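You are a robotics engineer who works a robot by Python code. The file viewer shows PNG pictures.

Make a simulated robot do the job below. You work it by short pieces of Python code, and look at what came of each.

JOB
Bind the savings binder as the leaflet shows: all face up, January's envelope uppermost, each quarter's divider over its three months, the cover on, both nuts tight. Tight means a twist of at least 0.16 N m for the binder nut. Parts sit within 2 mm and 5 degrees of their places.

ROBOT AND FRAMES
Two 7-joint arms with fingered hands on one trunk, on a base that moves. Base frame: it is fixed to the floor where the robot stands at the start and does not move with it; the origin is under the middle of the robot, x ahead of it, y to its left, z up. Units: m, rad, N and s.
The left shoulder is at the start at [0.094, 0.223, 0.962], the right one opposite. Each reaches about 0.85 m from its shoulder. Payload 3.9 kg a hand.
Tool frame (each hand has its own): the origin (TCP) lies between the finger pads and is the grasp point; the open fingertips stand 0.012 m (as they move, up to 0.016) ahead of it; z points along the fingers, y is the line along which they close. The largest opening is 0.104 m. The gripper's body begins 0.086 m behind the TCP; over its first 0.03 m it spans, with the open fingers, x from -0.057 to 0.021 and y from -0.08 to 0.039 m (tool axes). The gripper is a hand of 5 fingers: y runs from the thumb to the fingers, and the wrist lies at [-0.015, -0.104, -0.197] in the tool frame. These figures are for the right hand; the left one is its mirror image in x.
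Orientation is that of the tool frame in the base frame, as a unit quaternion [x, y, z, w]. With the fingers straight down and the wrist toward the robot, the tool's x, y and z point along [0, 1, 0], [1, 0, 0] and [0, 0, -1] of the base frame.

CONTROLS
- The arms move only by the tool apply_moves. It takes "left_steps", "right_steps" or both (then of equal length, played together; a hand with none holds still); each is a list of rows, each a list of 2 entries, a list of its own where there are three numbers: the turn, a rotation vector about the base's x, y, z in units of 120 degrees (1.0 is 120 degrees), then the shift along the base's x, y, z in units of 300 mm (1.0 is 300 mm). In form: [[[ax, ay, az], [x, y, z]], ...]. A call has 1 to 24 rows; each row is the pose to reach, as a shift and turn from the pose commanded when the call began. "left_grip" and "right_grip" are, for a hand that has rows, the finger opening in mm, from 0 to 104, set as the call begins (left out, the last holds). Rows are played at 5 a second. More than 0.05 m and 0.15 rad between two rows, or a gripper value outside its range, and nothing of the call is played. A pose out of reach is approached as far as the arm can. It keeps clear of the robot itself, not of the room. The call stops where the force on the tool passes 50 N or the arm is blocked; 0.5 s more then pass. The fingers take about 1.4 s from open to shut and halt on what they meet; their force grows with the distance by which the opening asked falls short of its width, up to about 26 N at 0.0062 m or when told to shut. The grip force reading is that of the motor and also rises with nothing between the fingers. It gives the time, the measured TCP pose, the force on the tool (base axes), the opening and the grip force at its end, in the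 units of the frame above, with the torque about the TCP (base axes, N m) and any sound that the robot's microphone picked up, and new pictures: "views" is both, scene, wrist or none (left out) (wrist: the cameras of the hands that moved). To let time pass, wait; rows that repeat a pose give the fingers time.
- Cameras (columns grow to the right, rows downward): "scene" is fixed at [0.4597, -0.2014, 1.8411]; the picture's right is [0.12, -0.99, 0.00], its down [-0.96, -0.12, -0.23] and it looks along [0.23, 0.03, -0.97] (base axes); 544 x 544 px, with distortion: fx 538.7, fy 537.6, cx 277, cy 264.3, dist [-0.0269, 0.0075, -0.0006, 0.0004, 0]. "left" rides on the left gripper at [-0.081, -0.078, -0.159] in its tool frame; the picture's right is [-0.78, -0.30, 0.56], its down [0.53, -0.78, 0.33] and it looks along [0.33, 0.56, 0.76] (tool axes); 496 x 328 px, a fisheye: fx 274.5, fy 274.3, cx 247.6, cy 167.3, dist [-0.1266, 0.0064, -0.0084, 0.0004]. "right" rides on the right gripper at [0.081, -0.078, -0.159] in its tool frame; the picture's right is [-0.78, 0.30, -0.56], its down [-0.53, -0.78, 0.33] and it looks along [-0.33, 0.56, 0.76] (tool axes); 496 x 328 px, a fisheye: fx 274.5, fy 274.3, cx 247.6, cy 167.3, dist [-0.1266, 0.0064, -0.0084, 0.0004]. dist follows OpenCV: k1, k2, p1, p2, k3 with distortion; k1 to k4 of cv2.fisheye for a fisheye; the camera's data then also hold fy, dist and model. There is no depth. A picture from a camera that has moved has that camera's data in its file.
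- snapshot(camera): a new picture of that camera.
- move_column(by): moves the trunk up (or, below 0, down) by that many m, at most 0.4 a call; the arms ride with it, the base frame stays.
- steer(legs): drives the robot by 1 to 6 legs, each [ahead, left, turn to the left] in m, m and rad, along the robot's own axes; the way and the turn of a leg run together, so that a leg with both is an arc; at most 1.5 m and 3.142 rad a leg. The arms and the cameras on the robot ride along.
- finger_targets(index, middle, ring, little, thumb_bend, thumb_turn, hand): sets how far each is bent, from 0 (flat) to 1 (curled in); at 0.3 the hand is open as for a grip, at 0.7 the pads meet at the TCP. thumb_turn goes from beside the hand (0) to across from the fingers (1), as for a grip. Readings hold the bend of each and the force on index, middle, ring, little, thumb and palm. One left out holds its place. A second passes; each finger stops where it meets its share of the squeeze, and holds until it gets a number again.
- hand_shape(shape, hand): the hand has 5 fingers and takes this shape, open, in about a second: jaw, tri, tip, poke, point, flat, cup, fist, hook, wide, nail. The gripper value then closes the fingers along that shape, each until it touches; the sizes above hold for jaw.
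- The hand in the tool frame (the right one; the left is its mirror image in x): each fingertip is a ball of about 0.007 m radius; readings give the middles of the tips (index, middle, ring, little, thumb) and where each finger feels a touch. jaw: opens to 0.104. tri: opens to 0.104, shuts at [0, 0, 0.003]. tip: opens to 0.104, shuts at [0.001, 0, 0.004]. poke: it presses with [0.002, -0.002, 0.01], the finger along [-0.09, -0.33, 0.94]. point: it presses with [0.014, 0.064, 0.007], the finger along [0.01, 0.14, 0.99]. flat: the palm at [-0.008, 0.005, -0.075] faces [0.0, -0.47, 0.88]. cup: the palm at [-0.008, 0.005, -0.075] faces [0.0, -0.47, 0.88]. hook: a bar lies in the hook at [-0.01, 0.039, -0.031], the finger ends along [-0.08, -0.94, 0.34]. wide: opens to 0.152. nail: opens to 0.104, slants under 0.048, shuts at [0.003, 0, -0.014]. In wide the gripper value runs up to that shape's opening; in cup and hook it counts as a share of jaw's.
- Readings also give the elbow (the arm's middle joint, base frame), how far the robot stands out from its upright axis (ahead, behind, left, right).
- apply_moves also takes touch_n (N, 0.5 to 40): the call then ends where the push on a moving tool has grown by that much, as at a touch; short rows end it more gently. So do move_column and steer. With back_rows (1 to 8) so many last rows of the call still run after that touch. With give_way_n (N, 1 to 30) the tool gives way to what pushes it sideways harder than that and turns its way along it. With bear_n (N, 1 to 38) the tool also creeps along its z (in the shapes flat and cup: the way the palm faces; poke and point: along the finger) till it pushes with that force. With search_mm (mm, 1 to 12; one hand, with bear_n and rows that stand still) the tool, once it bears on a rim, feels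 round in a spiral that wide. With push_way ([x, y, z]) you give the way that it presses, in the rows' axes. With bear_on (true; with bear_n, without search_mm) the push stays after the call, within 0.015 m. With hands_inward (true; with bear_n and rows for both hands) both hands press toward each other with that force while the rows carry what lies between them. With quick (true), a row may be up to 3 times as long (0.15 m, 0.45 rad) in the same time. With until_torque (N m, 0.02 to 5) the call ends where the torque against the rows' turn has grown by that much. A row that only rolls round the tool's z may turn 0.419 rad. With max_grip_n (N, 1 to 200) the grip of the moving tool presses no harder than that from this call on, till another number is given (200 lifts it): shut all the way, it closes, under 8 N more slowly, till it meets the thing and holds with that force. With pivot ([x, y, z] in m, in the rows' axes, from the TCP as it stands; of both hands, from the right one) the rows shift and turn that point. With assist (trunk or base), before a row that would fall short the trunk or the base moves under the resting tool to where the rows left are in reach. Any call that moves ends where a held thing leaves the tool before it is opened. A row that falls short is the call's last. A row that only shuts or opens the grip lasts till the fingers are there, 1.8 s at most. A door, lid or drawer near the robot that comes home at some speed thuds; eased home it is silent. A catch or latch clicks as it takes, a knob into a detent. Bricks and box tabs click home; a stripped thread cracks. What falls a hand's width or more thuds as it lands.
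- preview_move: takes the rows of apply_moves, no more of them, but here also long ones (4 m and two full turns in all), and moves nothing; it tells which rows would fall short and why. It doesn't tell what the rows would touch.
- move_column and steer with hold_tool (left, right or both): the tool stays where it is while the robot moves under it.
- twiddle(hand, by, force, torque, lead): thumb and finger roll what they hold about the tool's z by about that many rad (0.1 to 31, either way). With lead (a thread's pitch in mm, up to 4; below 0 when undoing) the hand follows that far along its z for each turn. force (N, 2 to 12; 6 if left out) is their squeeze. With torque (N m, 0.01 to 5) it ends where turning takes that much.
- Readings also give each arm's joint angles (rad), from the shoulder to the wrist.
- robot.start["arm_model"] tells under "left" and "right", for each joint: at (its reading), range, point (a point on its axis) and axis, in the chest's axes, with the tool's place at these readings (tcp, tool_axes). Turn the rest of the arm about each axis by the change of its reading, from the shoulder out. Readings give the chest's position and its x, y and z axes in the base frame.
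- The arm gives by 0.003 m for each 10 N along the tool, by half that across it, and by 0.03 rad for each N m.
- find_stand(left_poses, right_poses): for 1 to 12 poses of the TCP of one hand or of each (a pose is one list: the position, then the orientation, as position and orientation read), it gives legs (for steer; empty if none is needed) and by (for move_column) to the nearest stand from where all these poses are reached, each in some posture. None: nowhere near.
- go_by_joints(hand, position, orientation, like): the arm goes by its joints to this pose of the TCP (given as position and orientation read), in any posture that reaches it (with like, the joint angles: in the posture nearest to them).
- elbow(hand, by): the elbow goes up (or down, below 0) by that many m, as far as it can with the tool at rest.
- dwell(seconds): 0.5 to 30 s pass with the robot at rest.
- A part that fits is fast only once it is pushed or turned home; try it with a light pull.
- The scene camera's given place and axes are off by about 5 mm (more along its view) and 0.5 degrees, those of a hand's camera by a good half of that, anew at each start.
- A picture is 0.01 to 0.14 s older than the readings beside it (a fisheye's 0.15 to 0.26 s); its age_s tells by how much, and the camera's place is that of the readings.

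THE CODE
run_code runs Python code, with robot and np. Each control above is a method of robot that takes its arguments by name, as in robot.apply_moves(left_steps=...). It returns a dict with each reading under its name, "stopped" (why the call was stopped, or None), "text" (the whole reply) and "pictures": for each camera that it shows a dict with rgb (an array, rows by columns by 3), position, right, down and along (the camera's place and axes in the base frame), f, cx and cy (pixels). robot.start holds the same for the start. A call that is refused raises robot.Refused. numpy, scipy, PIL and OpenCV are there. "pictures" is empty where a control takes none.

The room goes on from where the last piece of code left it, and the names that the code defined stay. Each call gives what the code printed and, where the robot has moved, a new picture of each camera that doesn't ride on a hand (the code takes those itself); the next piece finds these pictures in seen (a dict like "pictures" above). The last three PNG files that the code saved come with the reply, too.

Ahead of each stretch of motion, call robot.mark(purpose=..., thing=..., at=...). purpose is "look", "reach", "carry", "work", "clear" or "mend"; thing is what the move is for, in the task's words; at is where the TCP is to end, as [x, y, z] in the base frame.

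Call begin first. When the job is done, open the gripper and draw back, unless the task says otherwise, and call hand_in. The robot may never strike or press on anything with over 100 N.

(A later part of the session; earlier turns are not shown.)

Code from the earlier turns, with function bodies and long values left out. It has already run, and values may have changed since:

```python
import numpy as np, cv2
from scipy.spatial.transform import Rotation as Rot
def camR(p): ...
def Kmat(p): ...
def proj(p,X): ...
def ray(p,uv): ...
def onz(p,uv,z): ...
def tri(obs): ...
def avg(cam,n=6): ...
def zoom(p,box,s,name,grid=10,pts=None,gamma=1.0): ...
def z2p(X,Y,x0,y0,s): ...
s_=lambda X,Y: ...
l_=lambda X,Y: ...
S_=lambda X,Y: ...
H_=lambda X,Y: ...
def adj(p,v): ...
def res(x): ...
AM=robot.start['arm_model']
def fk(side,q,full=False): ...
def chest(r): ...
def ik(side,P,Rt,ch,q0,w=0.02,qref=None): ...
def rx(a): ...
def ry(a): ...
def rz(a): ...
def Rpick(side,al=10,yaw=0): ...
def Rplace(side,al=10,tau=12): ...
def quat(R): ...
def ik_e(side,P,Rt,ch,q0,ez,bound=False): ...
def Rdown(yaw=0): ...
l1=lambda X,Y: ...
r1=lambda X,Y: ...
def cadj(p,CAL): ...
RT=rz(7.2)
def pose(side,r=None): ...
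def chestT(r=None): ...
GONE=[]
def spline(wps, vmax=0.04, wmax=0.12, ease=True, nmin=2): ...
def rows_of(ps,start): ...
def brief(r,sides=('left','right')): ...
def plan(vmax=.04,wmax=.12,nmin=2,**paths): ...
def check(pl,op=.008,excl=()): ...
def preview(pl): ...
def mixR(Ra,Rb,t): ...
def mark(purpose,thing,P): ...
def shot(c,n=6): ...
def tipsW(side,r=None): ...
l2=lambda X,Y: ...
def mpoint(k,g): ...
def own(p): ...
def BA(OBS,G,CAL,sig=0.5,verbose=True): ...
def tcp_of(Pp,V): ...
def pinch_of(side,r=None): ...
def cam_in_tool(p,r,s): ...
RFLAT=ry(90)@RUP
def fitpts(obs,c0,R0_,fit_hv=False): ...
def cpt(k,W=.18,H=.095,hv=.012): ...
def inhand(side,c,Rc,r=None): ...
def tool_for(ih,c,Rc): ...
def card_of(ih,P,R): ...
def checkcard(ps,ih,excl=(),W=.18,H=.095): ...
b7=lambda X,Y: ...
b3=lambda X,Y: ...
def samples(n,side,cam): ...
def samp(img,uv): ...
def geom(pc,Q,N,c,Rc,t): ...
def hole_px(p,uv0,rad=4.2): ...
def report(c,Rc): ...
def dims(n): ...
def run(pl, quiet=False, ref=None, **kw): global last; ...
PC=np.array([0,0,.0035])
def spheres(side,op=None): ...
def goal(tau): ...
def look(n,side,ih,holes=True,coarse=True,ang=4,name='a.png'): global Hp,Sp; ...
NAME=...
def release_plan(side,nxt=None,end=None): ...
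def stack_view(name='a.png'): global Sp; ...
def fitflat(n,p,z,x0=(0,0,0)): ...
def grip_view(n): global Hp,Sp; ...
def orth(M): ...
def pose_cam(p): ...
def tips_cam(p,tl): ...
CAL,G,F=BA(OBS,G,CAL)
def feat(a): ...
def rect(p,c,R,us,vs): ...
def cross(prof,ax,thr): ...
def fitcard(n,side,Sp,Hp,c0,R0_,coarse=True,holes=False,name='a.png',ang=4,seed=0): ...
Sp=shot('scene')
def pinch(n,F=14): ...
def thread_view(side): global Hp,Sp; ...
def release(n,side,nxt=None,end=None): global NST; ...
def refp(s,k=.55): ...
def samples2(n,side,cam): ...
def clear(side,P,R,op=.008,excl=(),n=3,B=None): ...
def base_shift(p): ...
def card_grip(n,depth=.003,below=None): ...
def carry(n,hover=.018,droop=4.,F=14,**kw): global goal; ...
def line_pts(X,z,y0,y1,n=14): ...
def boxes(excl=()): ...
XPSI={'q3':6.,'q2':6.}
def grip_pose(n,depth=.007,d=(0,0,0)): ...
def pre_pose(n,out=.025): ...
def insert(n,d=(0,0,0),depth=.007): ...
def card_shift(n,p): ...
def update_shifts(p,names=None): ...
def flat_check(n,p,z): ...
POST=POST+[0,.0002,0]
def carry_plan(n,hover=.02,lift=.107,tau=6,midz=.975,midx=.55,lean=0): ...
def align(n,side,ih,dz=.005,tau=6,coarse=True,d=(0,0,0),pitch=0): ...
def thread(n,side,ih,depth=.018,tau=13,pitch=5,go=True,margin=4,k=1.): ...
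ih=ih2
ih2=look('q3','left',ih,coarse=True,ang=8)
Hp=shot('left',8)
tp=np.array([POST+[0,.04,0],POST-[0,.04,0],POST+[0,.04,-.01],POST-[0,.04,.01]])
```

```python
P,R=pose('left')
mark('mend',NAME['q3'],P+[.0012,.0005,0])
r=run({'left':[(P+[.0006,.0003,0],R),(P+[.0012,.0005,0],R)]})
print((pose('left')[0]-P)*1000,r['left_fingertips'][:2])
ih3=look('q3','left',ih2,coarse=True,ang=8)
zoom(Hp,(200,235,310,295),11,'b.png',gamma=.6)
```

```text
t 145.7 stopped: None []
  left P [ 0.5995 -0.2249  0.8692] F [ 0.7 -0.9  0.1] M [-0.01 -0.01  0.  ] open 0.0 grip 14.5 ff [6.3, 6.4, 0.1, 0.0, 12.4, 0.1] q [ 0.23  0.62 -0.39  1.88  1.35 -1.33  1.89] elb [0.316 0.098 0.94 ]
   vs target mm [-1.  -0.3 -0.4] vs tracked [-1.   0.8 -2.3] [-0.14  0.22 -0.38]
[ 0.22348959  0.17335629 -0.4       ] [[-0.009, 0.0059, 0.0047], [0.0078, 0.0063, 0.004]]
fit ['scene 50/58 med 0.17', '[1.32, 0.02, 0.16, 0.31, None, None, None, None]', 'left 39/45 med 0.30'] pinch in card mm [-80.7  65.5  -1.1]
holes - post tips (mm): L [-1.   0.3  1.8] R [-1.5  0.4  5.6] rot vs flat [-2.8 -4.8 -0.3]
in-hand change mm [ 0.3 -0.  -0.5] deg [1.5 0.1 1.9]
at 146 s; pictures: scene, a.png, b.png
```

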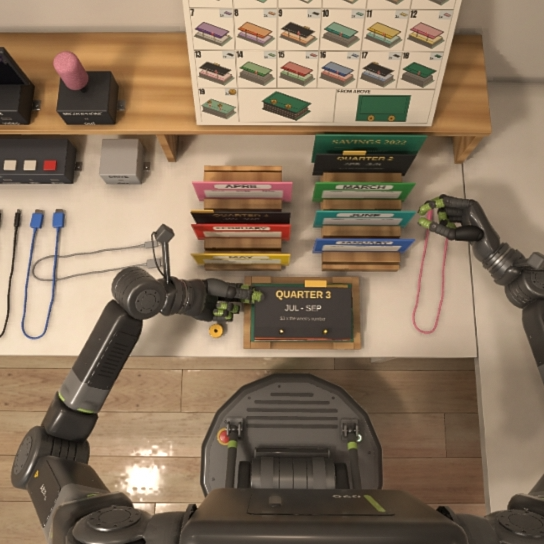

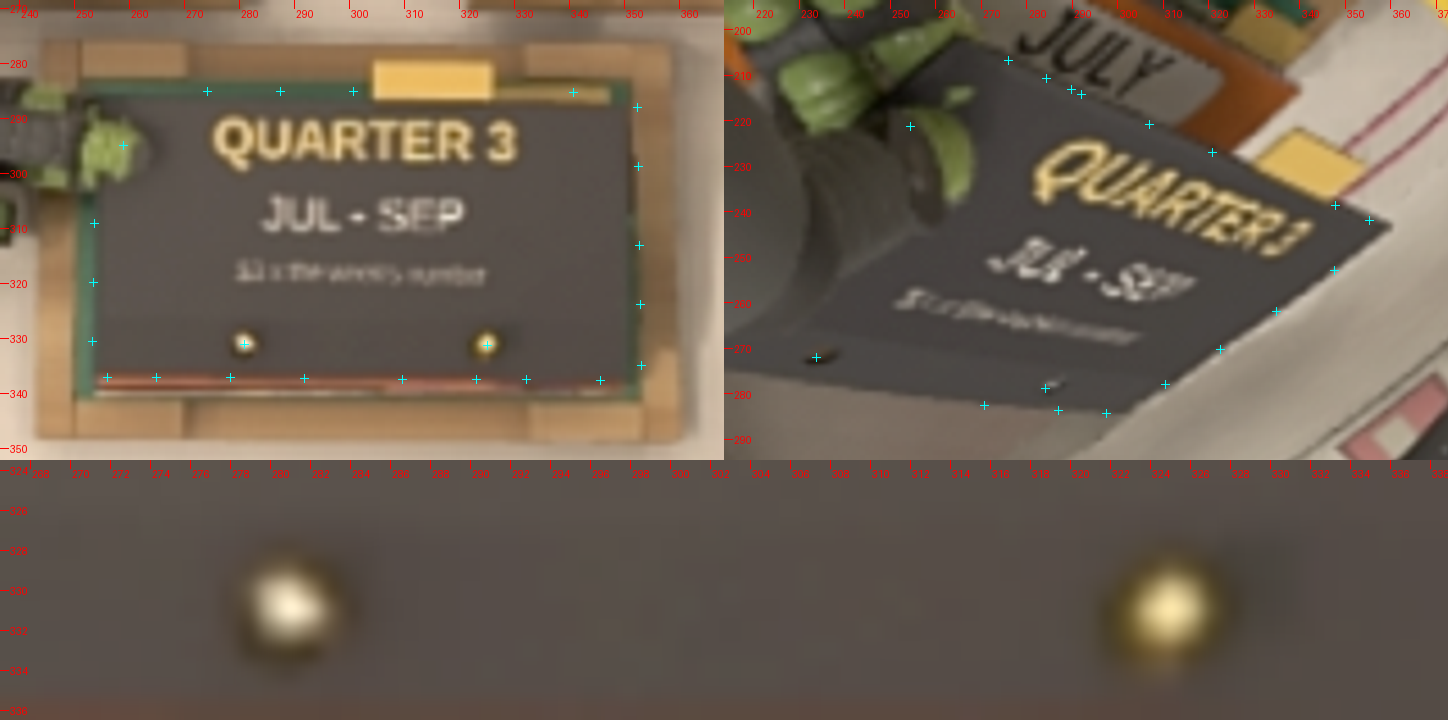

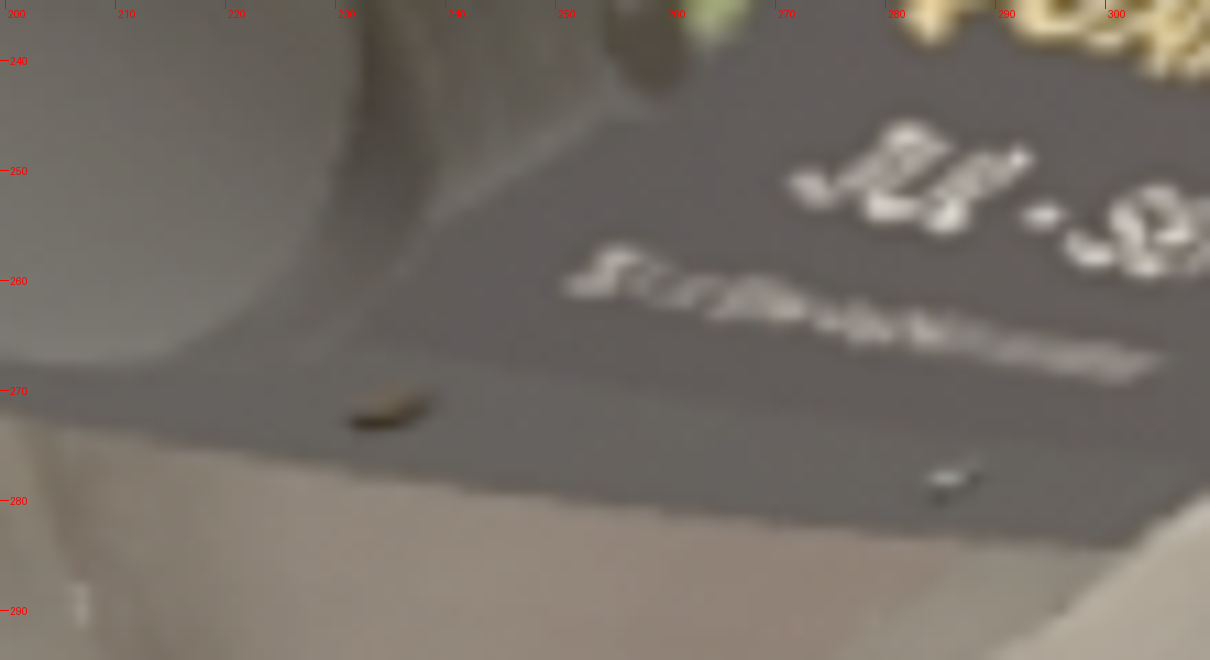

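```python
P,R=pose('left')
r=run({'left':[(P+[.0008,-.0002,0],R),(P+[.0014,-.0004,0],R)]})
print((pose('left')[0]-P)*1000,r['left_fingertips'][:2])
ih3=look('q3','left',ih3,coarse=True,ang=8)
zoom(Hp,(200,235,310,295),11,'b.png',gamma=.6)
```

```text
t 146.3 stopped: None []
  left P [ 0.6004 -0.227   0.8696] F [-1.4 -0.4  0.2] M [ 0.01 -0.   -0.03] open 0.0 grip 14.3 ff [6.2, 6.3, 0.0, 0.0, 12.4, 0.0] q [ 0.23  0.61 -0.4   1.88  1.35 -1.33  1.89] elb [0.321 0.099 0.941]
   vs target mm [-0.6 -1.7  0.4] vs tracked [-1.5 -0.9 -1.9] [-0.16  0.06 -0.39]
[ 0.8406597  -2.12209596  0.4       ] [[-0.009, 0.0059, 0.0047], [0.0078, 0.0063, 0.004]]
fit ['scene 51/58 med 0.25', '[0.36, 0.14, 0.22, 0.12, None, None, None, None]', 'left 45/45 med 0.23'] pinch in card mm [-81.2  65.3  -2.1]
holes - post tips (mm): L [  1.2   0.9 -13. ] R [  0.6   1.3 -21.1] rot vs flat [  5.8 -12.2  -1.1]
in-hand change mm [ 2.8 21.  -0.5] deg [-9.1  1.2  6.4]
at 146 s; pictures: scene, a.png, b.png
```

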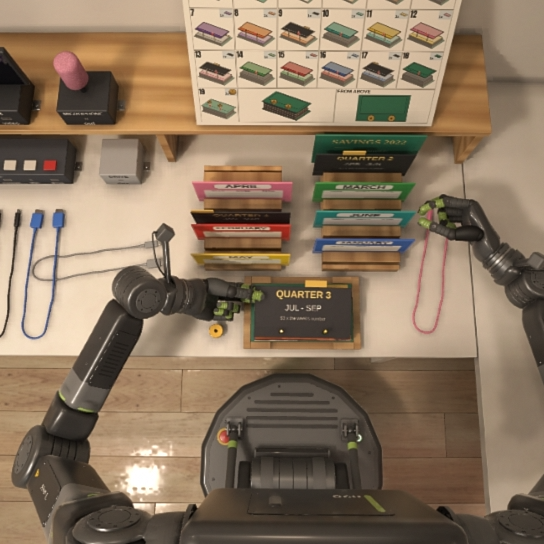

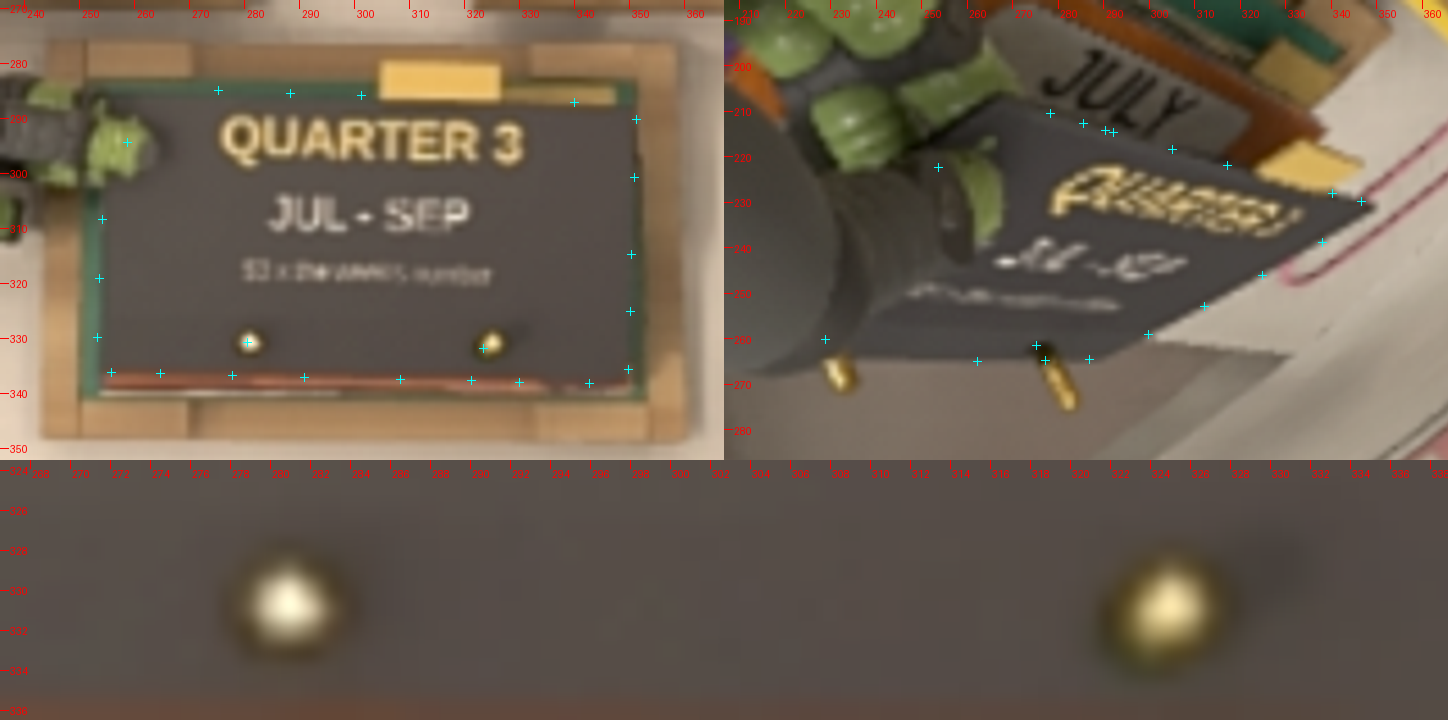

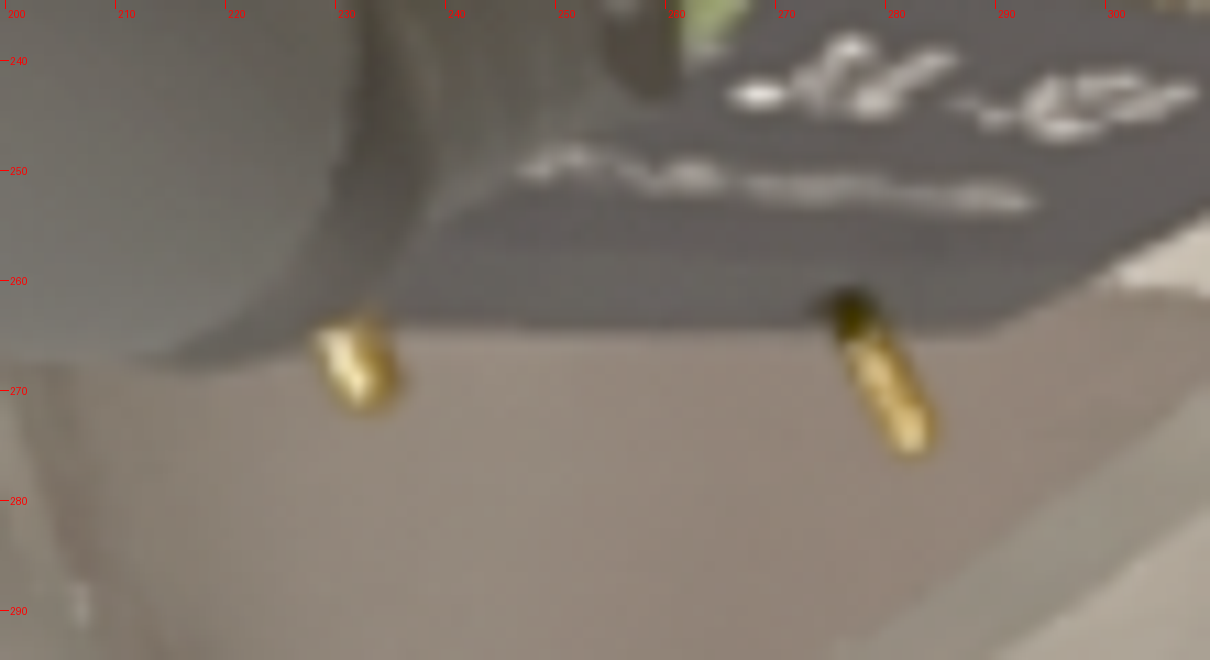

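```python
release('q3','left','may')
flat_check('q3',Sp,.8115+8*.0026)
update_shifts(Sp)
grip_view('jun')
```

```text
left 17 rows; min clearance (np.float64(4.3), 'stack', 6, 0) end [(np.float64(12.9), 'may', 20), (np.float64(23.0), 'nutB', 27), (np.float64(23.6), 'table', 28)]
every row is in reach
t 151.9 stopped: None []
  left P [ 0.6732 -0.0806  0.8835] F [0.  0.2 0.8] M [-0.   -0.02 -0.03] open 0.0055 grip 0.1 ff [0.0, 0.1, 0.0, 0.0, 0.0, 0.0] q [-0.02  0.36  0.22  1.55  1.85 -1.   -0.  ] elb [0.246 0.033 0.896]
   vs target mm [1.9 1.6 0.8] vs tracked [ 0.4  0.6 -1.1] [-0.12  0.03 -0.5 ]
[[-0.0087, 0.012, 0.0044], [0.009, 0.0097, 0.0039], [0.0252, -0.0068, -0.0561], [0.0358, -0.0077, -0.0626], [0.0, -0.0108, 0.0021]]
q3 centre off mm [ 3.2 -0.4] yaw -0.26 bloom -0.91
may q 0.93 lean -2.5 slide 0.0; feb q 0.69 lean 0.5 slide -1.0; q1 q 0.55 lean -2.5 slide -0.5; apr q 0.84 lean 1.0 slide -3.5; jan q 0.82 lean -0.0 slide 4.0; jun q 0.85 lean -0.0 slide 3.5; mar q 0.95 lean -0.0 slide 6.0; q2 q 0.97 lean -0.0 slide 5.5; cov q 0.99 lean -0.0 slide 0.0; 
cam in tool [ 0.083  -0.0773 -0.1582]
box 392 178
at 152 s; pictures: scene, a.png, b.png
```

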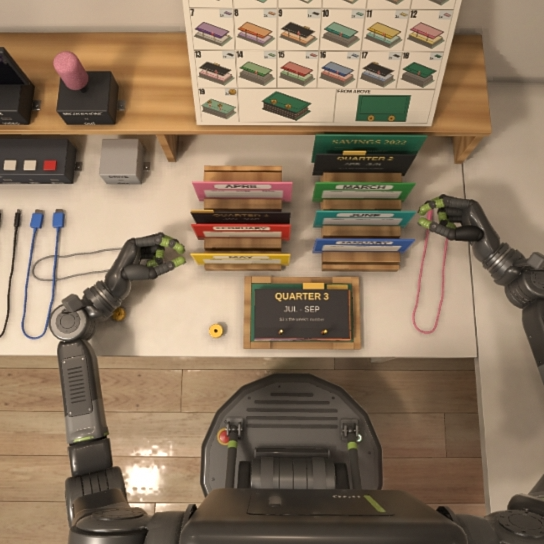

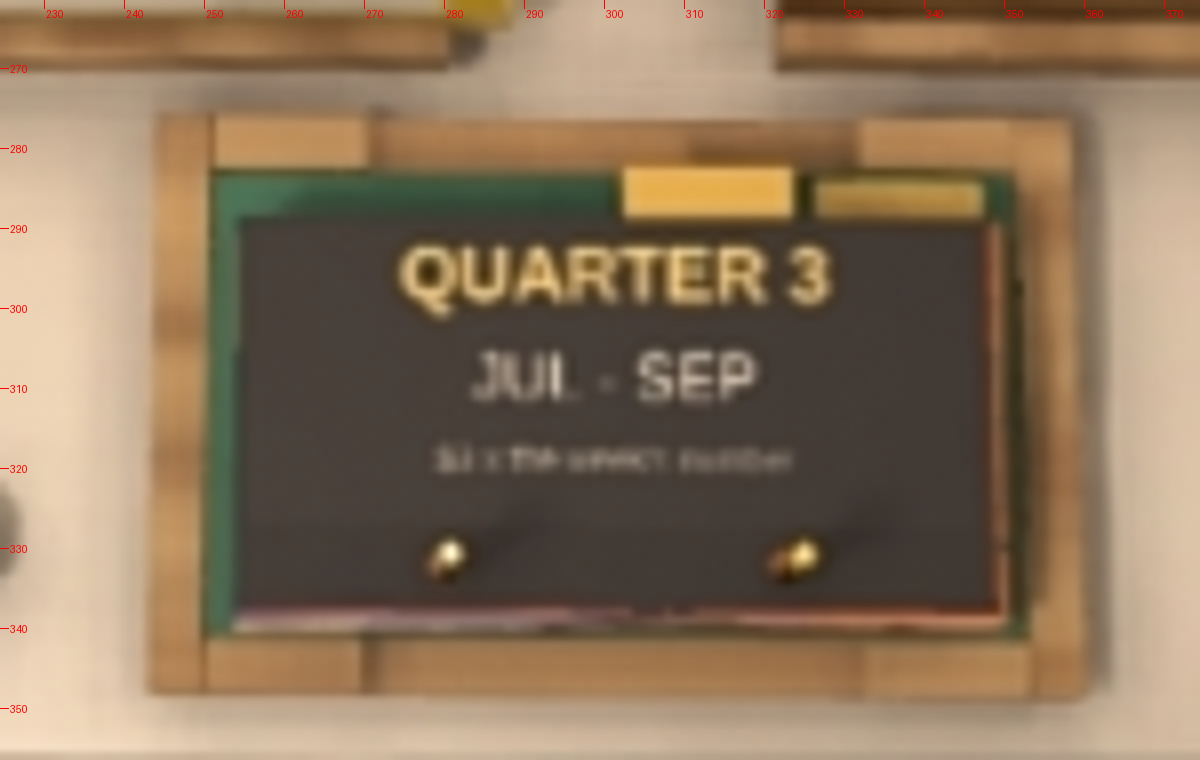

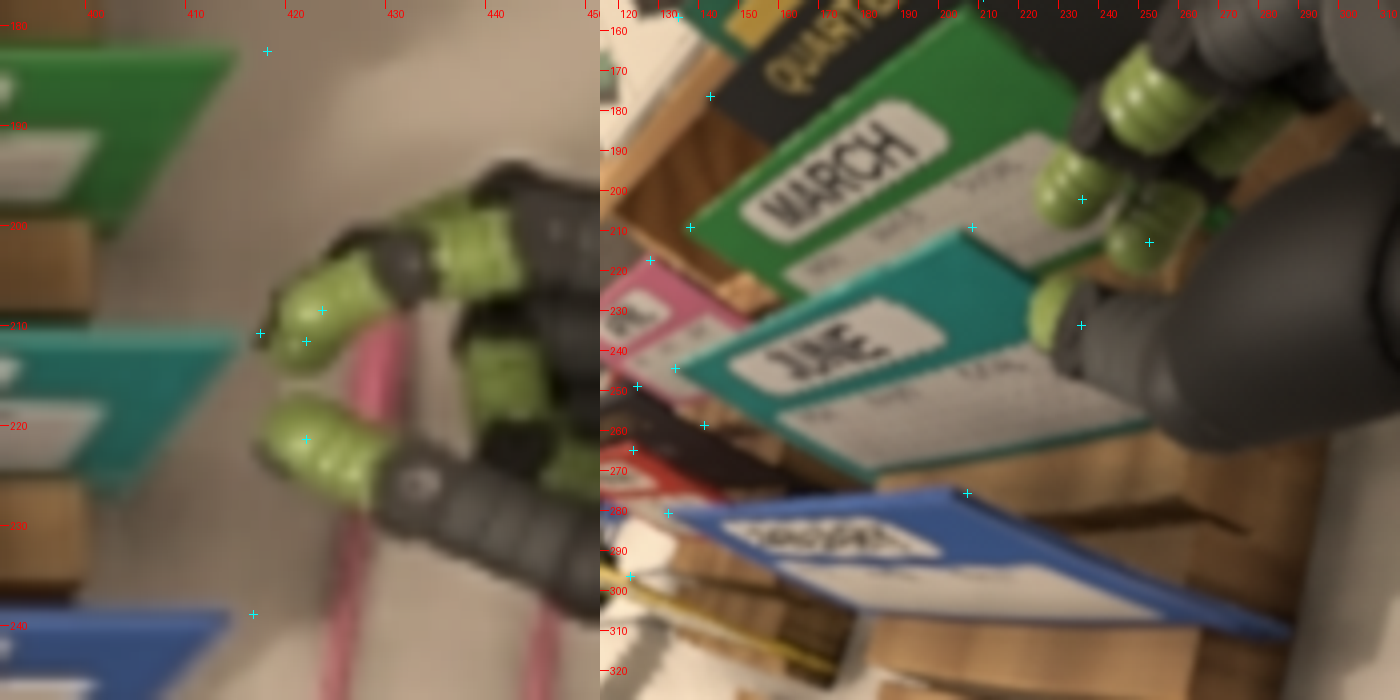

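```python
insert('jun',depth=.007);pinch('jun',14);grip_view('jun')
pl,_=carry_plan('jun',lift=.107);GONE.remove('jun')
```

```text
t 153.4 stopped: None []
  right P [ 0.7468 -0.5095  0.9036] F [-0.1  0.7 -0.3] M [0.01 0.02 0.01] open 0.0046 grip 0.0 ff [0.0, 0.0, 0.0, 0.0, 0.0, 0.0] q [ 0.29  0.7  -0.42  1.4   2.41 -0.6  -0.22] elb [ 0.325 -0.735  0.963]
   vs target mm [ 2.3 -2.6 -1.7] vs tracked [ 1.1 -2.4 -1.4] [-0.12 -0.09  0.05]
[[0.0079, 0.0111, 0.004], [-0.0082, 0.0108, 0.0042]]
t 154.6 stopped: None []
  right P [ 0.7467 -0.5092  0.9035] F [-0.7  0.1 -0.9] M [-0.02  0.    0.04] open 0.0 grip 14.1 ff [7.8, 5.7, 0.0, 0.0, 13.9, 0.0] q [ 0.29  0.7  -0.42  1.4   2.41 -0.6  -0.22] elb [ 0.325 -0.735  0.963]
   vs target mm [-0.2  0.3 -0.1] vs tracked [ 0.9 -2.  -1.5] [-0.1   0.03  0.16]
[[0.0084, 0.006, 0.0057], [-0.0088, 0.0061, 0.0041], [-0.0251, -0.0073, -0.0603], [-0.035, -0.0082, -0.0664], [-0.0002, -0.0061, 0.0026]] [[0.0086, 0.0019, 0.004], [-0.0085, 0.0017, 0.0033], None, None, [0.0011, -0.0008, 0.0036]] [0.7, 0.7, 0.98, 0.99, 0.7, 1.0]
cam in tool [ 0.082  -0.0801 -0.1565]
box 379 177
right 18 rows; min clearance (np.float64(12.5), 'mar', 6, 0) end [(np.float64(25.8), 'stack', 6), (np.float64(31.4), 'tray', 7), (np.float64(39.7), 'table', 7)]
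card clearance [(46, 'q1'), (46, 'q1'), (46, 'q1'), (46, 'q1'), (41, 'jan'), (33, 'jan'), (33, 'jan'), (41, 'jan'), (45, 'may'), (54, 'may'), (64, 'may'), (71, 'may'), (72, 'may'), (66, 'may'), (59, 'posts'), (50, 'posts'), (38, 'posts'), (20, 'posts')]
at 155 s; pictures: scene, b.png
```

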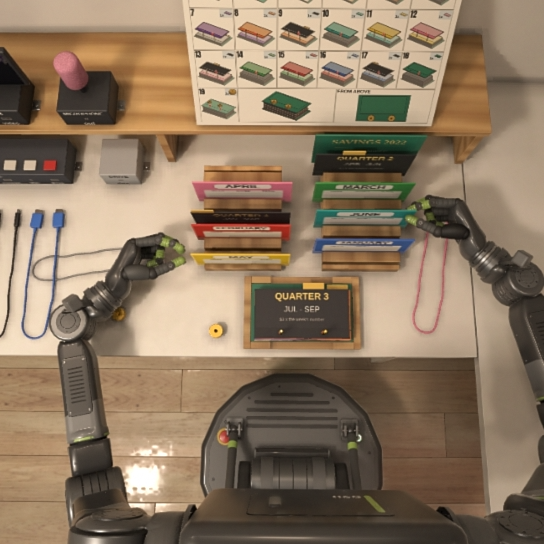

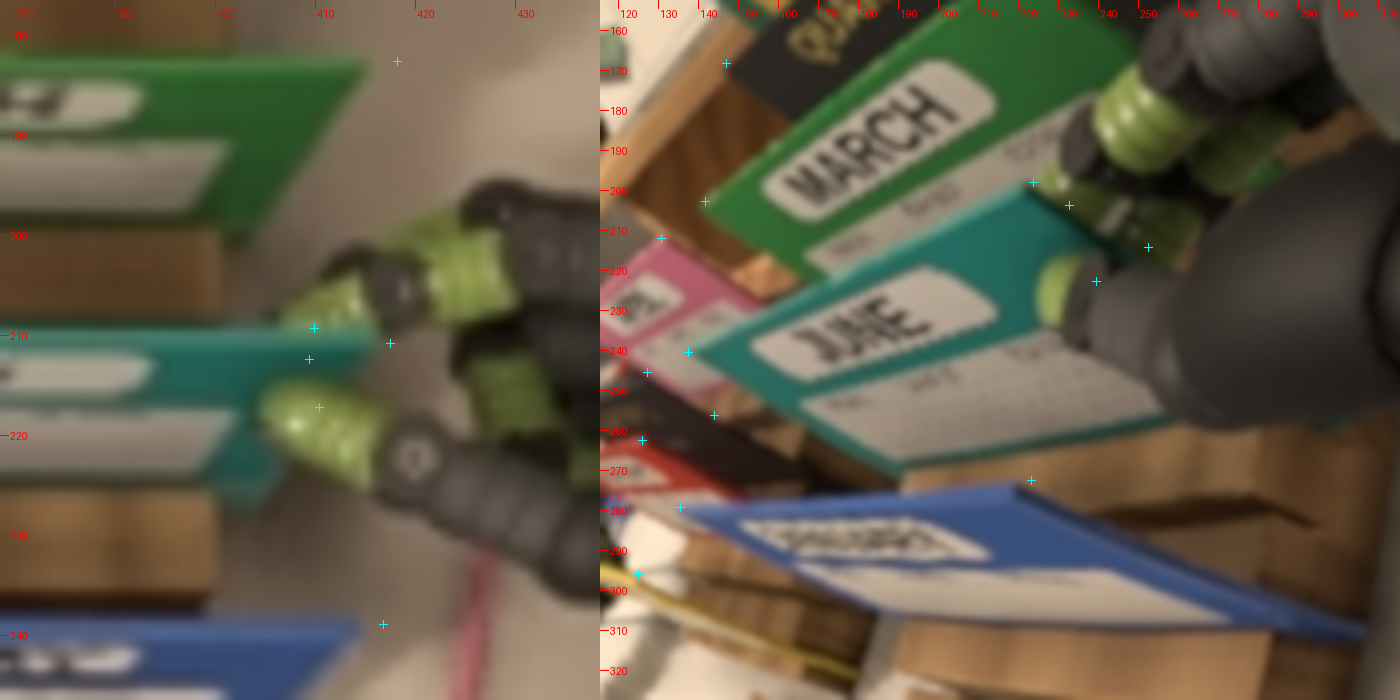

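```python
ih=carry('jun',lift=.100,droop=5,hover=.016,tau=8)
```

```text
right 18 rows; min clearance (np.float64(12.5), 'mar', 6, 0) end [(np.float64(22.4), 'stack', 6), (np.float64(25.9), 'tray', 7), (np.float64(34.9), 'table', 7)]
card clearance [(46, 'q1'), (46, 'q1'), (46, 'q1'), (46, 'jan'), (35, 'jan'), (26, 'jan'), (26, 'jan'), (36, 'jan'), (46, 'may'), (57, 'may'), (68, 'may'), (74, 'jan'), (73, 'jan'), (64, 'posts'), (58, 'posts'), (49, 'posts'), (37, 'posts'), (20, 'posts')]
t 158.6 stopped: None []
  right P [ 0.5954 -0.3975  0.8926] F [ 0.5  0.4 -0.9] M [-0.   -0.02  0.01] open 0.0 grip 14.3 ff [6.9, 7.2, 0.1, 0.0, 13.9, 0.0] q [ 0.99  1.05 -1.48  1.9   1.96 -0.66  1.81] elb [ 0.386 -0.804  1.103]
   vs target mm [-1.5  0.8  2.9] vs tracked [-0.6 -1.2  1.3] [-0.03 -0.06 -0.02]
[[0.0084, 0.006, 0.0057], [-0.0087, 0.0072, 0.0047]]
fit ['scene 106/106 med 0.24', '[0.07, 0.12, 0.13, 0.42, 0.41, 0.29, 0.28, 0.33]', 'right 62/62 med 0.70'] pinch in card mm [81.9 60.9 -3. ]
holes - post tips (mm): L [ 0.9 -2.  11.9] R [-0.5 -2.  14.9] rot vs flat [ -2.3 -12.   -0.7]
in-hand change mm [ 0.5  5.6 -2.5] deg [-2.4  0.6 -3.7]
at 159 s; pictures: scene, a.png
```

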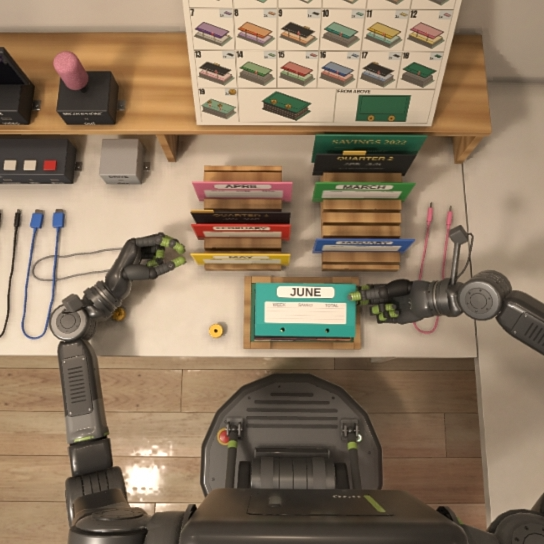

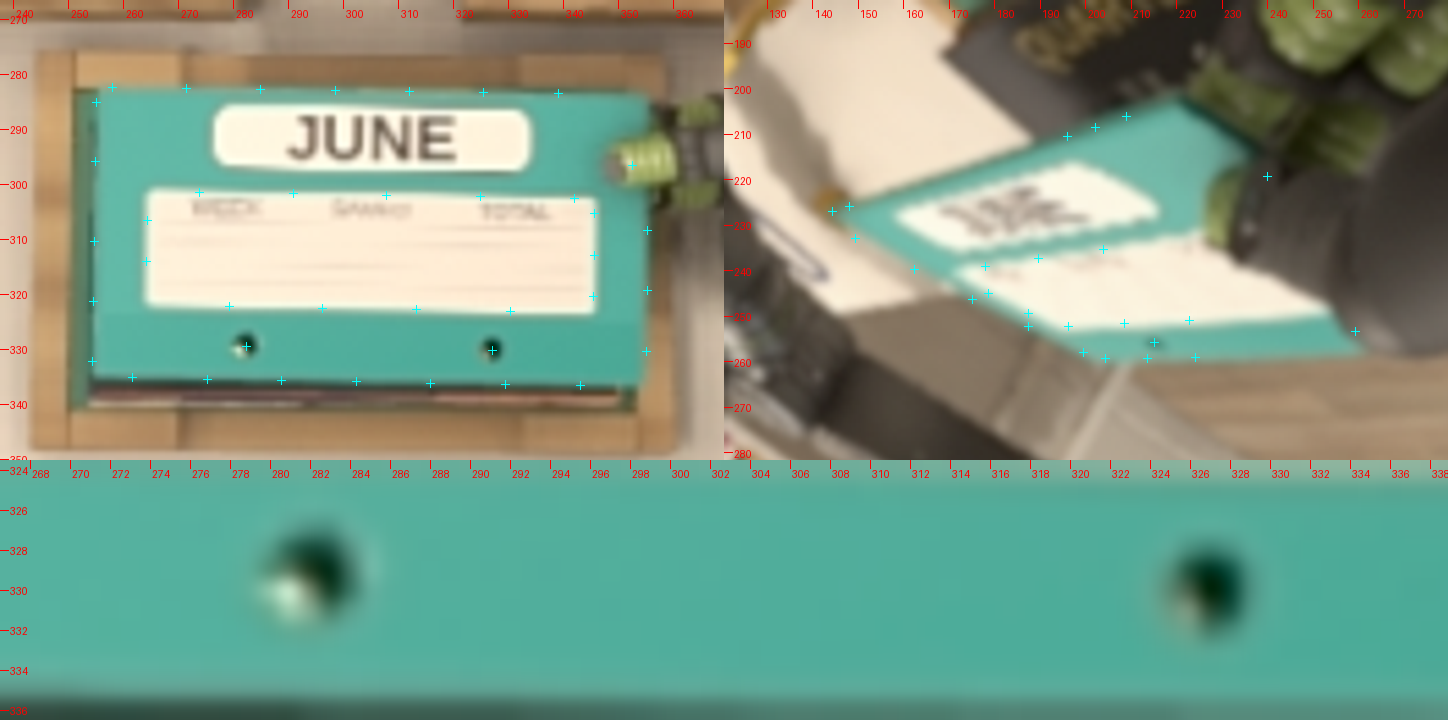

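```python
ih=align('jun','right',ih,tau=11,dz=.005,pitch=1)
```

```text
right 2 rows; min clearance (np.float64(13.2), 'stack', 6, 1) end [(np.float64(13.2), 'stack', 6), (np.float64(16.3), 'tray', 7), (np.float64(25.9), 'table', 7)]
t 159.4 stopped: None []
  right P [ 0.5978 -0.3954  0.8802] F [-0.3 -0.4  0.3] M [-0.04 -0.    0.  ] open 0.0 grip 14.0 ff [6.9, 7.2, 0.0, 0.0, 13.9, 0.0] q [ 0.96  1.02 -1.47  1.85  2.01 -0.68  1.74] elb [ 0.388 -0.798  1.094]
   vs target mm [ 0.9 -0.8 -1.2] vs tracked [ 0.4 -1.5 -0.2] [-0.21 -0.27  0.05]
[[0.0084, 0.006, 0.0057], [-0.0087, 0.0072, 0.0047]]
fit ['scene 106/106 med 0.27', '[0.17, 0.23, 0.14, 0.32, 0.3, 0.41, 0.31, 0.36]', 'right 62/62 med 0.52'] pinch in card mm [82.9 62.  -3.1]
holes - post tips (mm): L [-0.   0.3  4.6] R [-0.3  0.4  6.8] rot vs flat [ -1.6 -10.4  -0.1]
in-hand change mm [-0.6 -2.5  1.2] deg [-0.3  0.3  0.9]
at 159 s; pictures: scene, a.png
```

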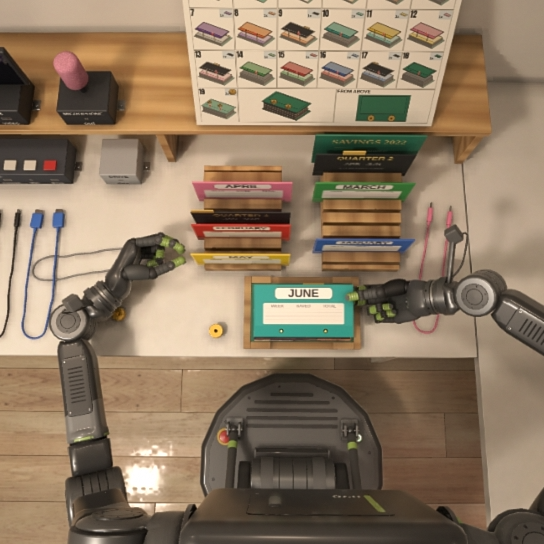

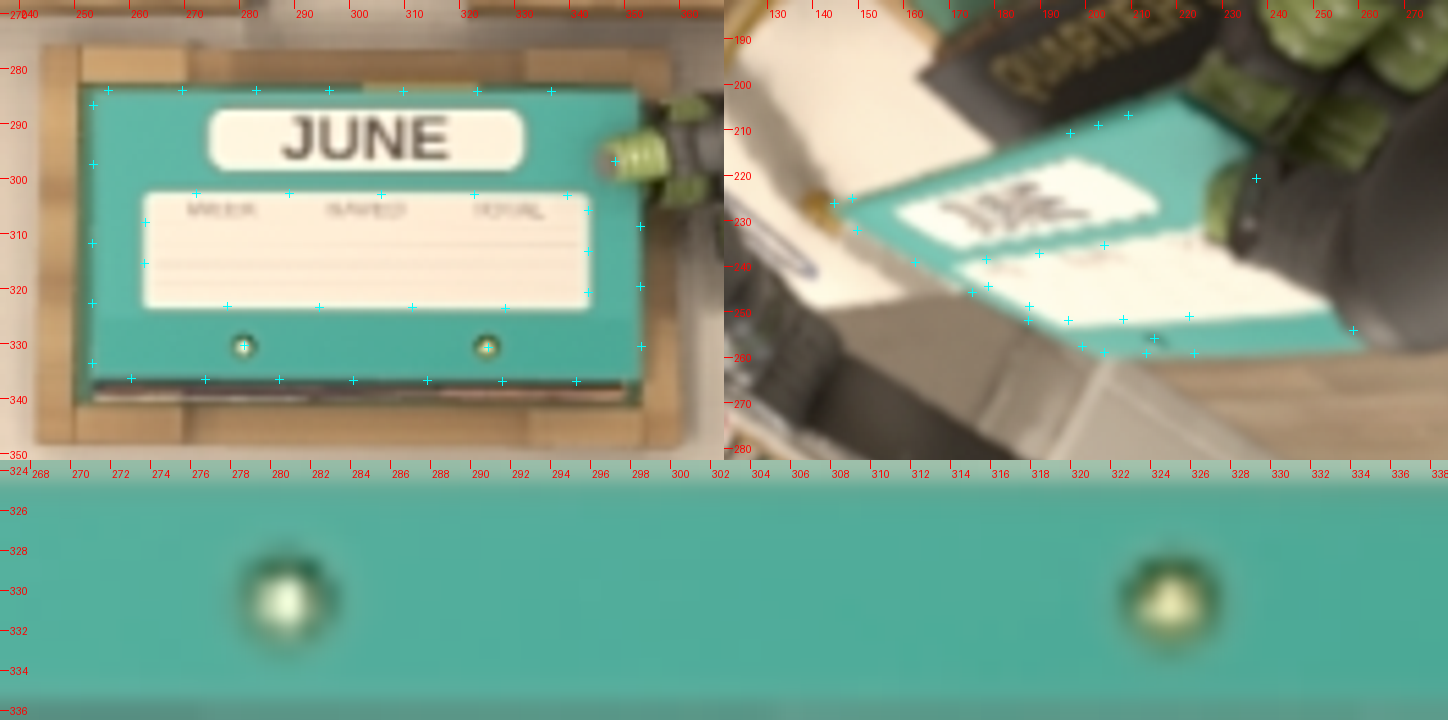

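```python
thread('jun','right',ih,tau=15,pitch=5)
```

```text
right 5 rows; min clearance (np.float64(4.1), 'stack', 6, 2) end [(np.float64(4.7), 'stack', 6), (np.float64(9.5), 'tray', 7), (np.float64(18.4), 'table', 7)]
depth 0.013 [[-0.1, 0.2, 1.6], [0.0, 0.0, -2.6], [-0.0, -0.0, -4.6], [-0.1, 0.0, -8.8], [0.0, 0.0, -13.0]]
t 161.1 stopped: None []
  right P [ 0.5974 -0.3945  0.8717] F [-0.8  0.1 -0.3] M [-0.   -0.01 -0.01] open 0.0 grip 14.6 ff [7.8, 6.1, 0.0, 0.0, 14.2, 0.1] q [ 0.98  1.02 -1.5   1.88  1.88 -0.62  1.8 ] elb [ 0.389 -0.797  1.096]
   vs target mm [-0.2 -0.1 -0. ] vs tracked [ 0.2 -1.5 -0.3] [ 0.41 -0.28 -0.28]
[[0.0084, 0.006, 0.0057], [-0.0093, 0.006, 0.0036]]
at 161 s; pictures: scene, a.png
```

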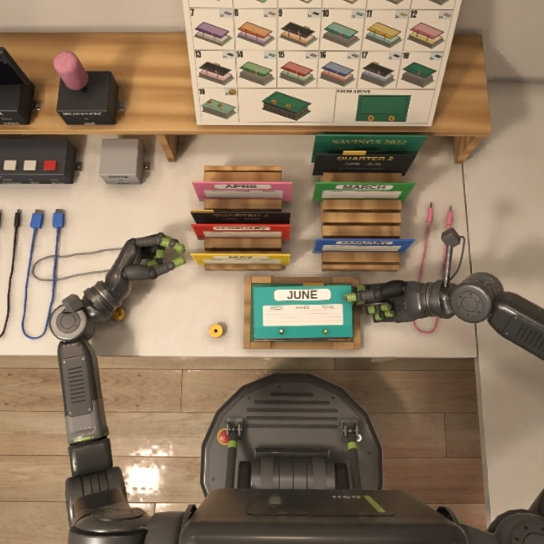

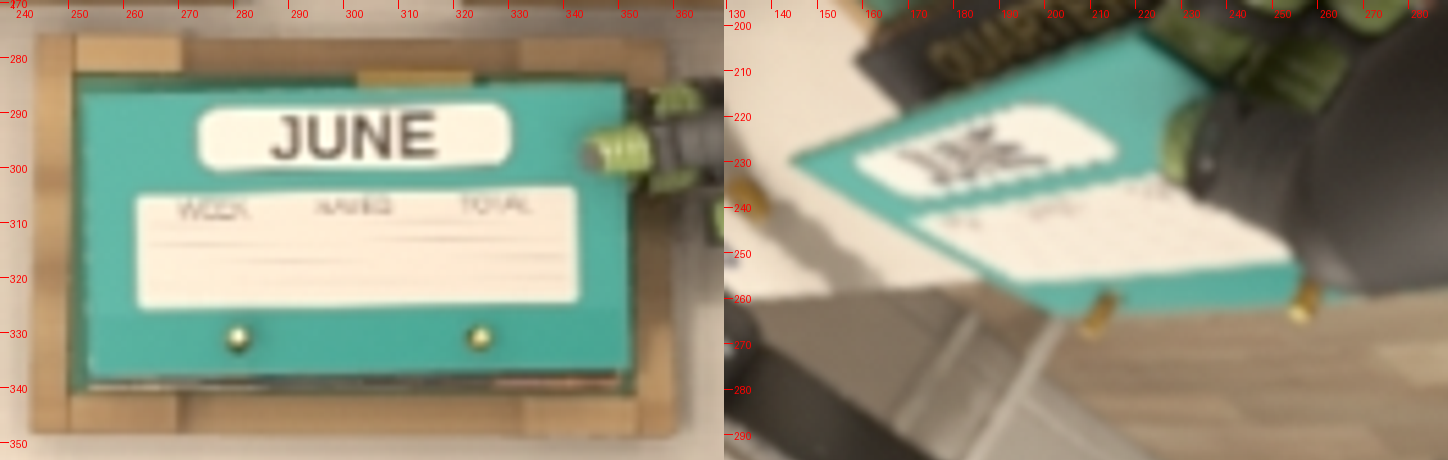

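```python
print({k:np.round(v,4).tolist() for k,v in boxes().items()})
for k in ['q2_tl','q2_tr','cov_tl','cov_tr','mar_tr','jan_tr']: print(k,(RT.T@mpoint(k,G)).round(4))
def q2pose(psi=40,depth=.0135,al=10,dx=0):
    R=Rpick('right',al)@rx(-psi); R=rz(-psi)@Rpick('right',al); gp=card_grip('q2',depth)+[dx,0,0]; return gp-R@PC,R
print(Rpick('right',5)@rx(-40),'\n',q2pose(al=5)[1])
for psi in (30,35,40,45):
  for al in (5,12):
    R=Rpick('right',al)@rx(-psi);gp=card_grip('q2',.005+.0137*np.sin(np.radians(psi)));P=gp-R@PC
    print(psi,al,P.round(4),clear('right',P,R,excl=('q2',),n=4))
    q,e,_=ik('right',P,R,chestT(),[0.29,0.7,-0.42,1.4,2.41,-0.6,-0.22]);print('   ',q.round(2),round(e,4))
print(np.round(AM['right']['range'],2).tolist())
```

```text
{'table': [[0.495, -0.64, 0.77], [1.15, 0.9, 0.805]], 'side': [[-0.5, -1.3, 0.77], [1.15, -0.64, 0.805]], 'shelf': [[0.886, -0.65, 0.942], [1.1, 0.9, 0.957]], 'supR': [[0.892, -0.645, 0.805], [1.1, -0.625, 0.95]], 'supL': [[0.892, -0.052, 0.805], [1.1, -0.03, 0.95]], 'drive': [[0.842, 0.0, 0.805], [0.925, 0.095, 0.856]], 'mixer': [[0.842, 0.135, 0.805], [0.93, 0.45, 0.862]], 'tray': [[0.509, -0.421, 0.805], [0.651, -0.195, 0.815]], 'nutA': [[0.529, -0.156, 0.805], [0.555, -0.13, 0.817]], 'nutB': [[0.56, 0.032, 0.805], [0.586, 0.058, 0.817]], 'leaf': [[0.892, -0.54, 0.957], [1.1, -0.11, 0.975]], 'leaf2': [[0.91, -0.54, 0.96], [1.1, -0.11, 1.01]], 'leaf3': [[0.93, -0.54, 0.96], [1.1, -0.11, 1.05]], 'leaf4': [[0.96, -0.54, 0.96], [1.1, -0.11, 1.3]], 'may': [[0.672, -0.2837, 0.8067], [0.6742, -0.1037, 0.9014]], 'feb': [[0.72, -0.2837, 0.8226], [0.7223, -0.1036, 0.9173]], 'q1': [[0.7441, -0.2837, 0.8305], [0.7463, -0.1036, 0.9372]], 'apr': [[0.7921, -0.2836, 0.8464], [0.7943, -0.1035, 0.9411]], 'jan': [[0.6963, -0.5136, 0.8147],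 [0.6985, -0.3335, 0.9093]], 'mar': [[0.7924, -0.5134, 0.8464], [0.7946, -0.3333, 0.9411]], 'q2': [[0.8405, -0.5134, 0.8622], [0.8427, -0.3333, 0.9689]], 'cov': [[0.8646, -0.5211, 0.8695], [0.8668, -0.3255, 0.9824]], 'stack': [[0.523, -0.399, 0.805], [0.62, -0.218, 0.8323]], 'posts': [[0.532, -0.352, 0.8], [0.538, -0.265, 0.866]]}
q2_tl [ 0.8415 -0.3333  0.9569]
q2_tr [ 0.8417 -0.5134  0.9569]
cov_tl [ 0.8656 -0.3255  0.9824]
cov_tr [ 0.8658 -0.5211  0.9824]
mar_tr [ 0.7936 -0.5134  0.9411]
jan_tr [ 0.6975 -0.5136  0.9093]
[[ 0.          0.76604444  0.64278761]
 [ 0.08715574 -0.64034161  0.76312941]
 [ 0.9961947   0.05602263 -0.06676517]] 
 [[ 0.05602263  0.76604444  0.64034161]
 [ 0.06676517 -0.64278761  0.76312941]
 [ 0.9961947   0.         -0.08715574]]
30 5 [ 0.8399 -0.499   0.9382] [(np.float64(-3.7), 'cov', 6), (np.float64(6.1), 'mar', 22), (np.float64(17.1), 'shelf', 7), (np.float64(30.0), 'leaf', 7)]
    [ 0.44  0.6  -0.55  1.41  2.39 -0.06 -0.19] 0.0003
30 12 [ 0.8399 -0.499   0.9386] [(np.float64(-3.7), 'cov', 6), (np.float64(6.0), 'mar', 22), (np.float64(15.7), 'shelf', 7), (np.float64(26.7), 'leaf', 7)]
    [ 0.35  0.4  -0.21  1.46  1.31 -0.33  0.52] 0.0021
35 5 [ 0.8397 -0.4979  0.9382] [(np.float64(-1.7), 'cov', 6), (np.float64(2.1), 'mar', 22), (np.float64(21.1), 'shelf', 7), (np.float64(28.4), 'jan', 27)]
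    [ 0.41  0.58 -0.54  1.47  2.42  0.06 -0.25] 0.0004
35 12 [ 0.8397 -0.4978  0.9385] [(np.float64(-1.7), 'cov', 6), (np.float64(2.0), 'mar', 22), (np.float64(20.0), 'shelf', 7), (np.float64(30.4), 'leaf', 7)]
    [ 0.47  0.66 -0.66  1.5   2.49  0.15 -0.33] 0.0005
40 5 [ 0.8394 -0.4967  0.9382] [(np.float64(0.0), 'mar', 22), (np.float64(0.5), 'cov', 6), (np.float64(15.5), 'jan', 27), (np.float64(23.8), 'shelf', 6)]
    [ 0.37  0.53 -0.5   1.51  2.43  0.17 -0.32] 0.0004
40 12 [ 0.8394 -0.4967  0.9385] [(np.float64(-0.0), 'mar', 22), (np.float64(0.5), 'cov', 6), (np.float64(19.5), 'jan', 27), (np.float64(22.8), 'shelf', 6)]
    [ 0.41  0.6  -0.6   1.54  2.48  0.24 -0.4 ] 0.0005
45 5 [ 0.8392 -0.4957  0.9381] [(np.float64(0.9), 'mar', 22), (np.float64(2.7), 'cov', 6), (np.float64(2.8), 'jan', 27), (np.float64(25.9), 'shelf', 6)]
    [ 0.33  0.46 -0.46  1.54  2.4   0.26 -0.38] 0.0004
45 12 [ 0.8392 -0.4956  0.9384] [(np.float64(0.9), 'mar', 22), (np.float64(2.7), 'cov', 6), (np.float64(7.0), 'jan', 27), (np.float64(25.0), 'shelf', 6)]
    [ 0.36  0.52 -0.53  1.57  2.43  0.32 -0.46] 0.0005
[[-1.15, 2.97], [-0.4, 2.57], [-2.57, 2.57], [0.03, 2.51], [-2.86, 2.86], [-2.01, 2.01], [-3.0, 3.0]]
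at 161 s; pictures: none, as the robot has not moved
```

```python
XPSI['q2']=30.5
Pg,Rg=grip_pose('q2',.013);endq2=(Pg+[0,-.028,0],Rg)
pl=release_plan('right',None,endq2);print([p[0].round(3).tolist() for p in pl['right']]);print([clear('right',*p,n=1)[0] for p in pl['right']])
if min(clear('right',*p,n=1)[0][0] for p in pl['right'])>3:
    release('jun','right',end=endq2)
    flat_check('jun',Sp,.8115+9*.0026)
    grip_view('may')
```

```text
[[0.597, -0.394, 0.872], [0.597, -0.394, 0.872], [0.597, -0.4, 0.872], [0.597, -0.415, 0.872], [0.597, -0.438, 0.88], [0.598, -0.459, 0.892], [0.602, -0.479, 0.903], [0.614, -0.501, 0.915], [0.631, -0.521, 0.927], [0.653, -0.539, 0.937], [0.676, -0.551, 0.945], [0.699, -0.557, 0.948], [0.722, -0.557, 0.948], [0.746, -0.554, 0.948], [0.771, -0.55, 0.947], [0.796, -0.543, 0.944], [0.819, -0.535, 0.942], [0.84, -0.526, 0.938]]
[(np.float64(4.5), 'stack', 6), (np.float64(4.5), 'stack', 6), (np.float64(7.9), 'stack', 6), (np.float64(18.0), 'table', 7), (np.float64(26.6), 'table', 7), (np.float64(40.0), 'table', 7), (np.float64(52.3), 'table', 7), (np.float64(56.4), 'jan', 1), (np.float64(44.7), 'jan', 1), (np.float64(38.7), 'jan', 0), (np.float64(39.3), 'jan', 5), (np.float64(43.9), 'jan', 5), (np.float64(49.9), 'jan', 20), (np.float64(47.8), 'mar', 0), (np.float64(33.2), 'mar', 20), (np.float64(14.3), 'mar', 20), (np.float64(13.5), 'mar', 21), (np.float64(0.9), 'q2', 20)]
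at 161 s; pictures: none, as the robot has not moved
```

```python
endq2=(Pg+[0,-.031,0],Rg)
release('jun','right',end=endq2)
flat_check('jun',Sp,.8115+9*.0026)
grip_view('may')
```

```text
right 18 rows; min clearance (np.float64(2.4), 'q2', 20, 17) end [(np.float64(2.4), 'q2', 20), (np.float64(10.4), 'cov', 0), (np.float64(15.8), 'mar', 21)]
every row is in reach
t 166.1 stopped: None []
  right P [ 0.8408 -0.5252  0.9387] F [-0.2 -0.6  0.2] M [-0.05  0.03  0.01] open 0.0054 grip 0.1 ff [0.0, 0.0, 0.0, 0.0, 0.1, 0.1] q [ 0.34  0.55 -0.42  1.49 -0.09 -0.07  2.2 ] elb [ 0.344 -0.696  0.943]
   vs target mm [1.3 3.4 0.5] vs tracked [1.5 1.9 0.3] [ 0.12 -0.23  0.  ]
[[0.0087, 0.0098, 0.0044], [-0.0091, 0.01, 0.0039], [-0.0253, -0.0071, -0.056], [-0.0356, -0.0092, -0.0616], [-0.0016, -0.0121, 0.0042]]
jun centre off mm [ 0.8 -0.7] yaw -0.29 bloom 0.29
cam in tool [-0.0811 -0.0786 -0.1603]
box 150 216
at 166 s; pictures: scene, a.png, b.png
```

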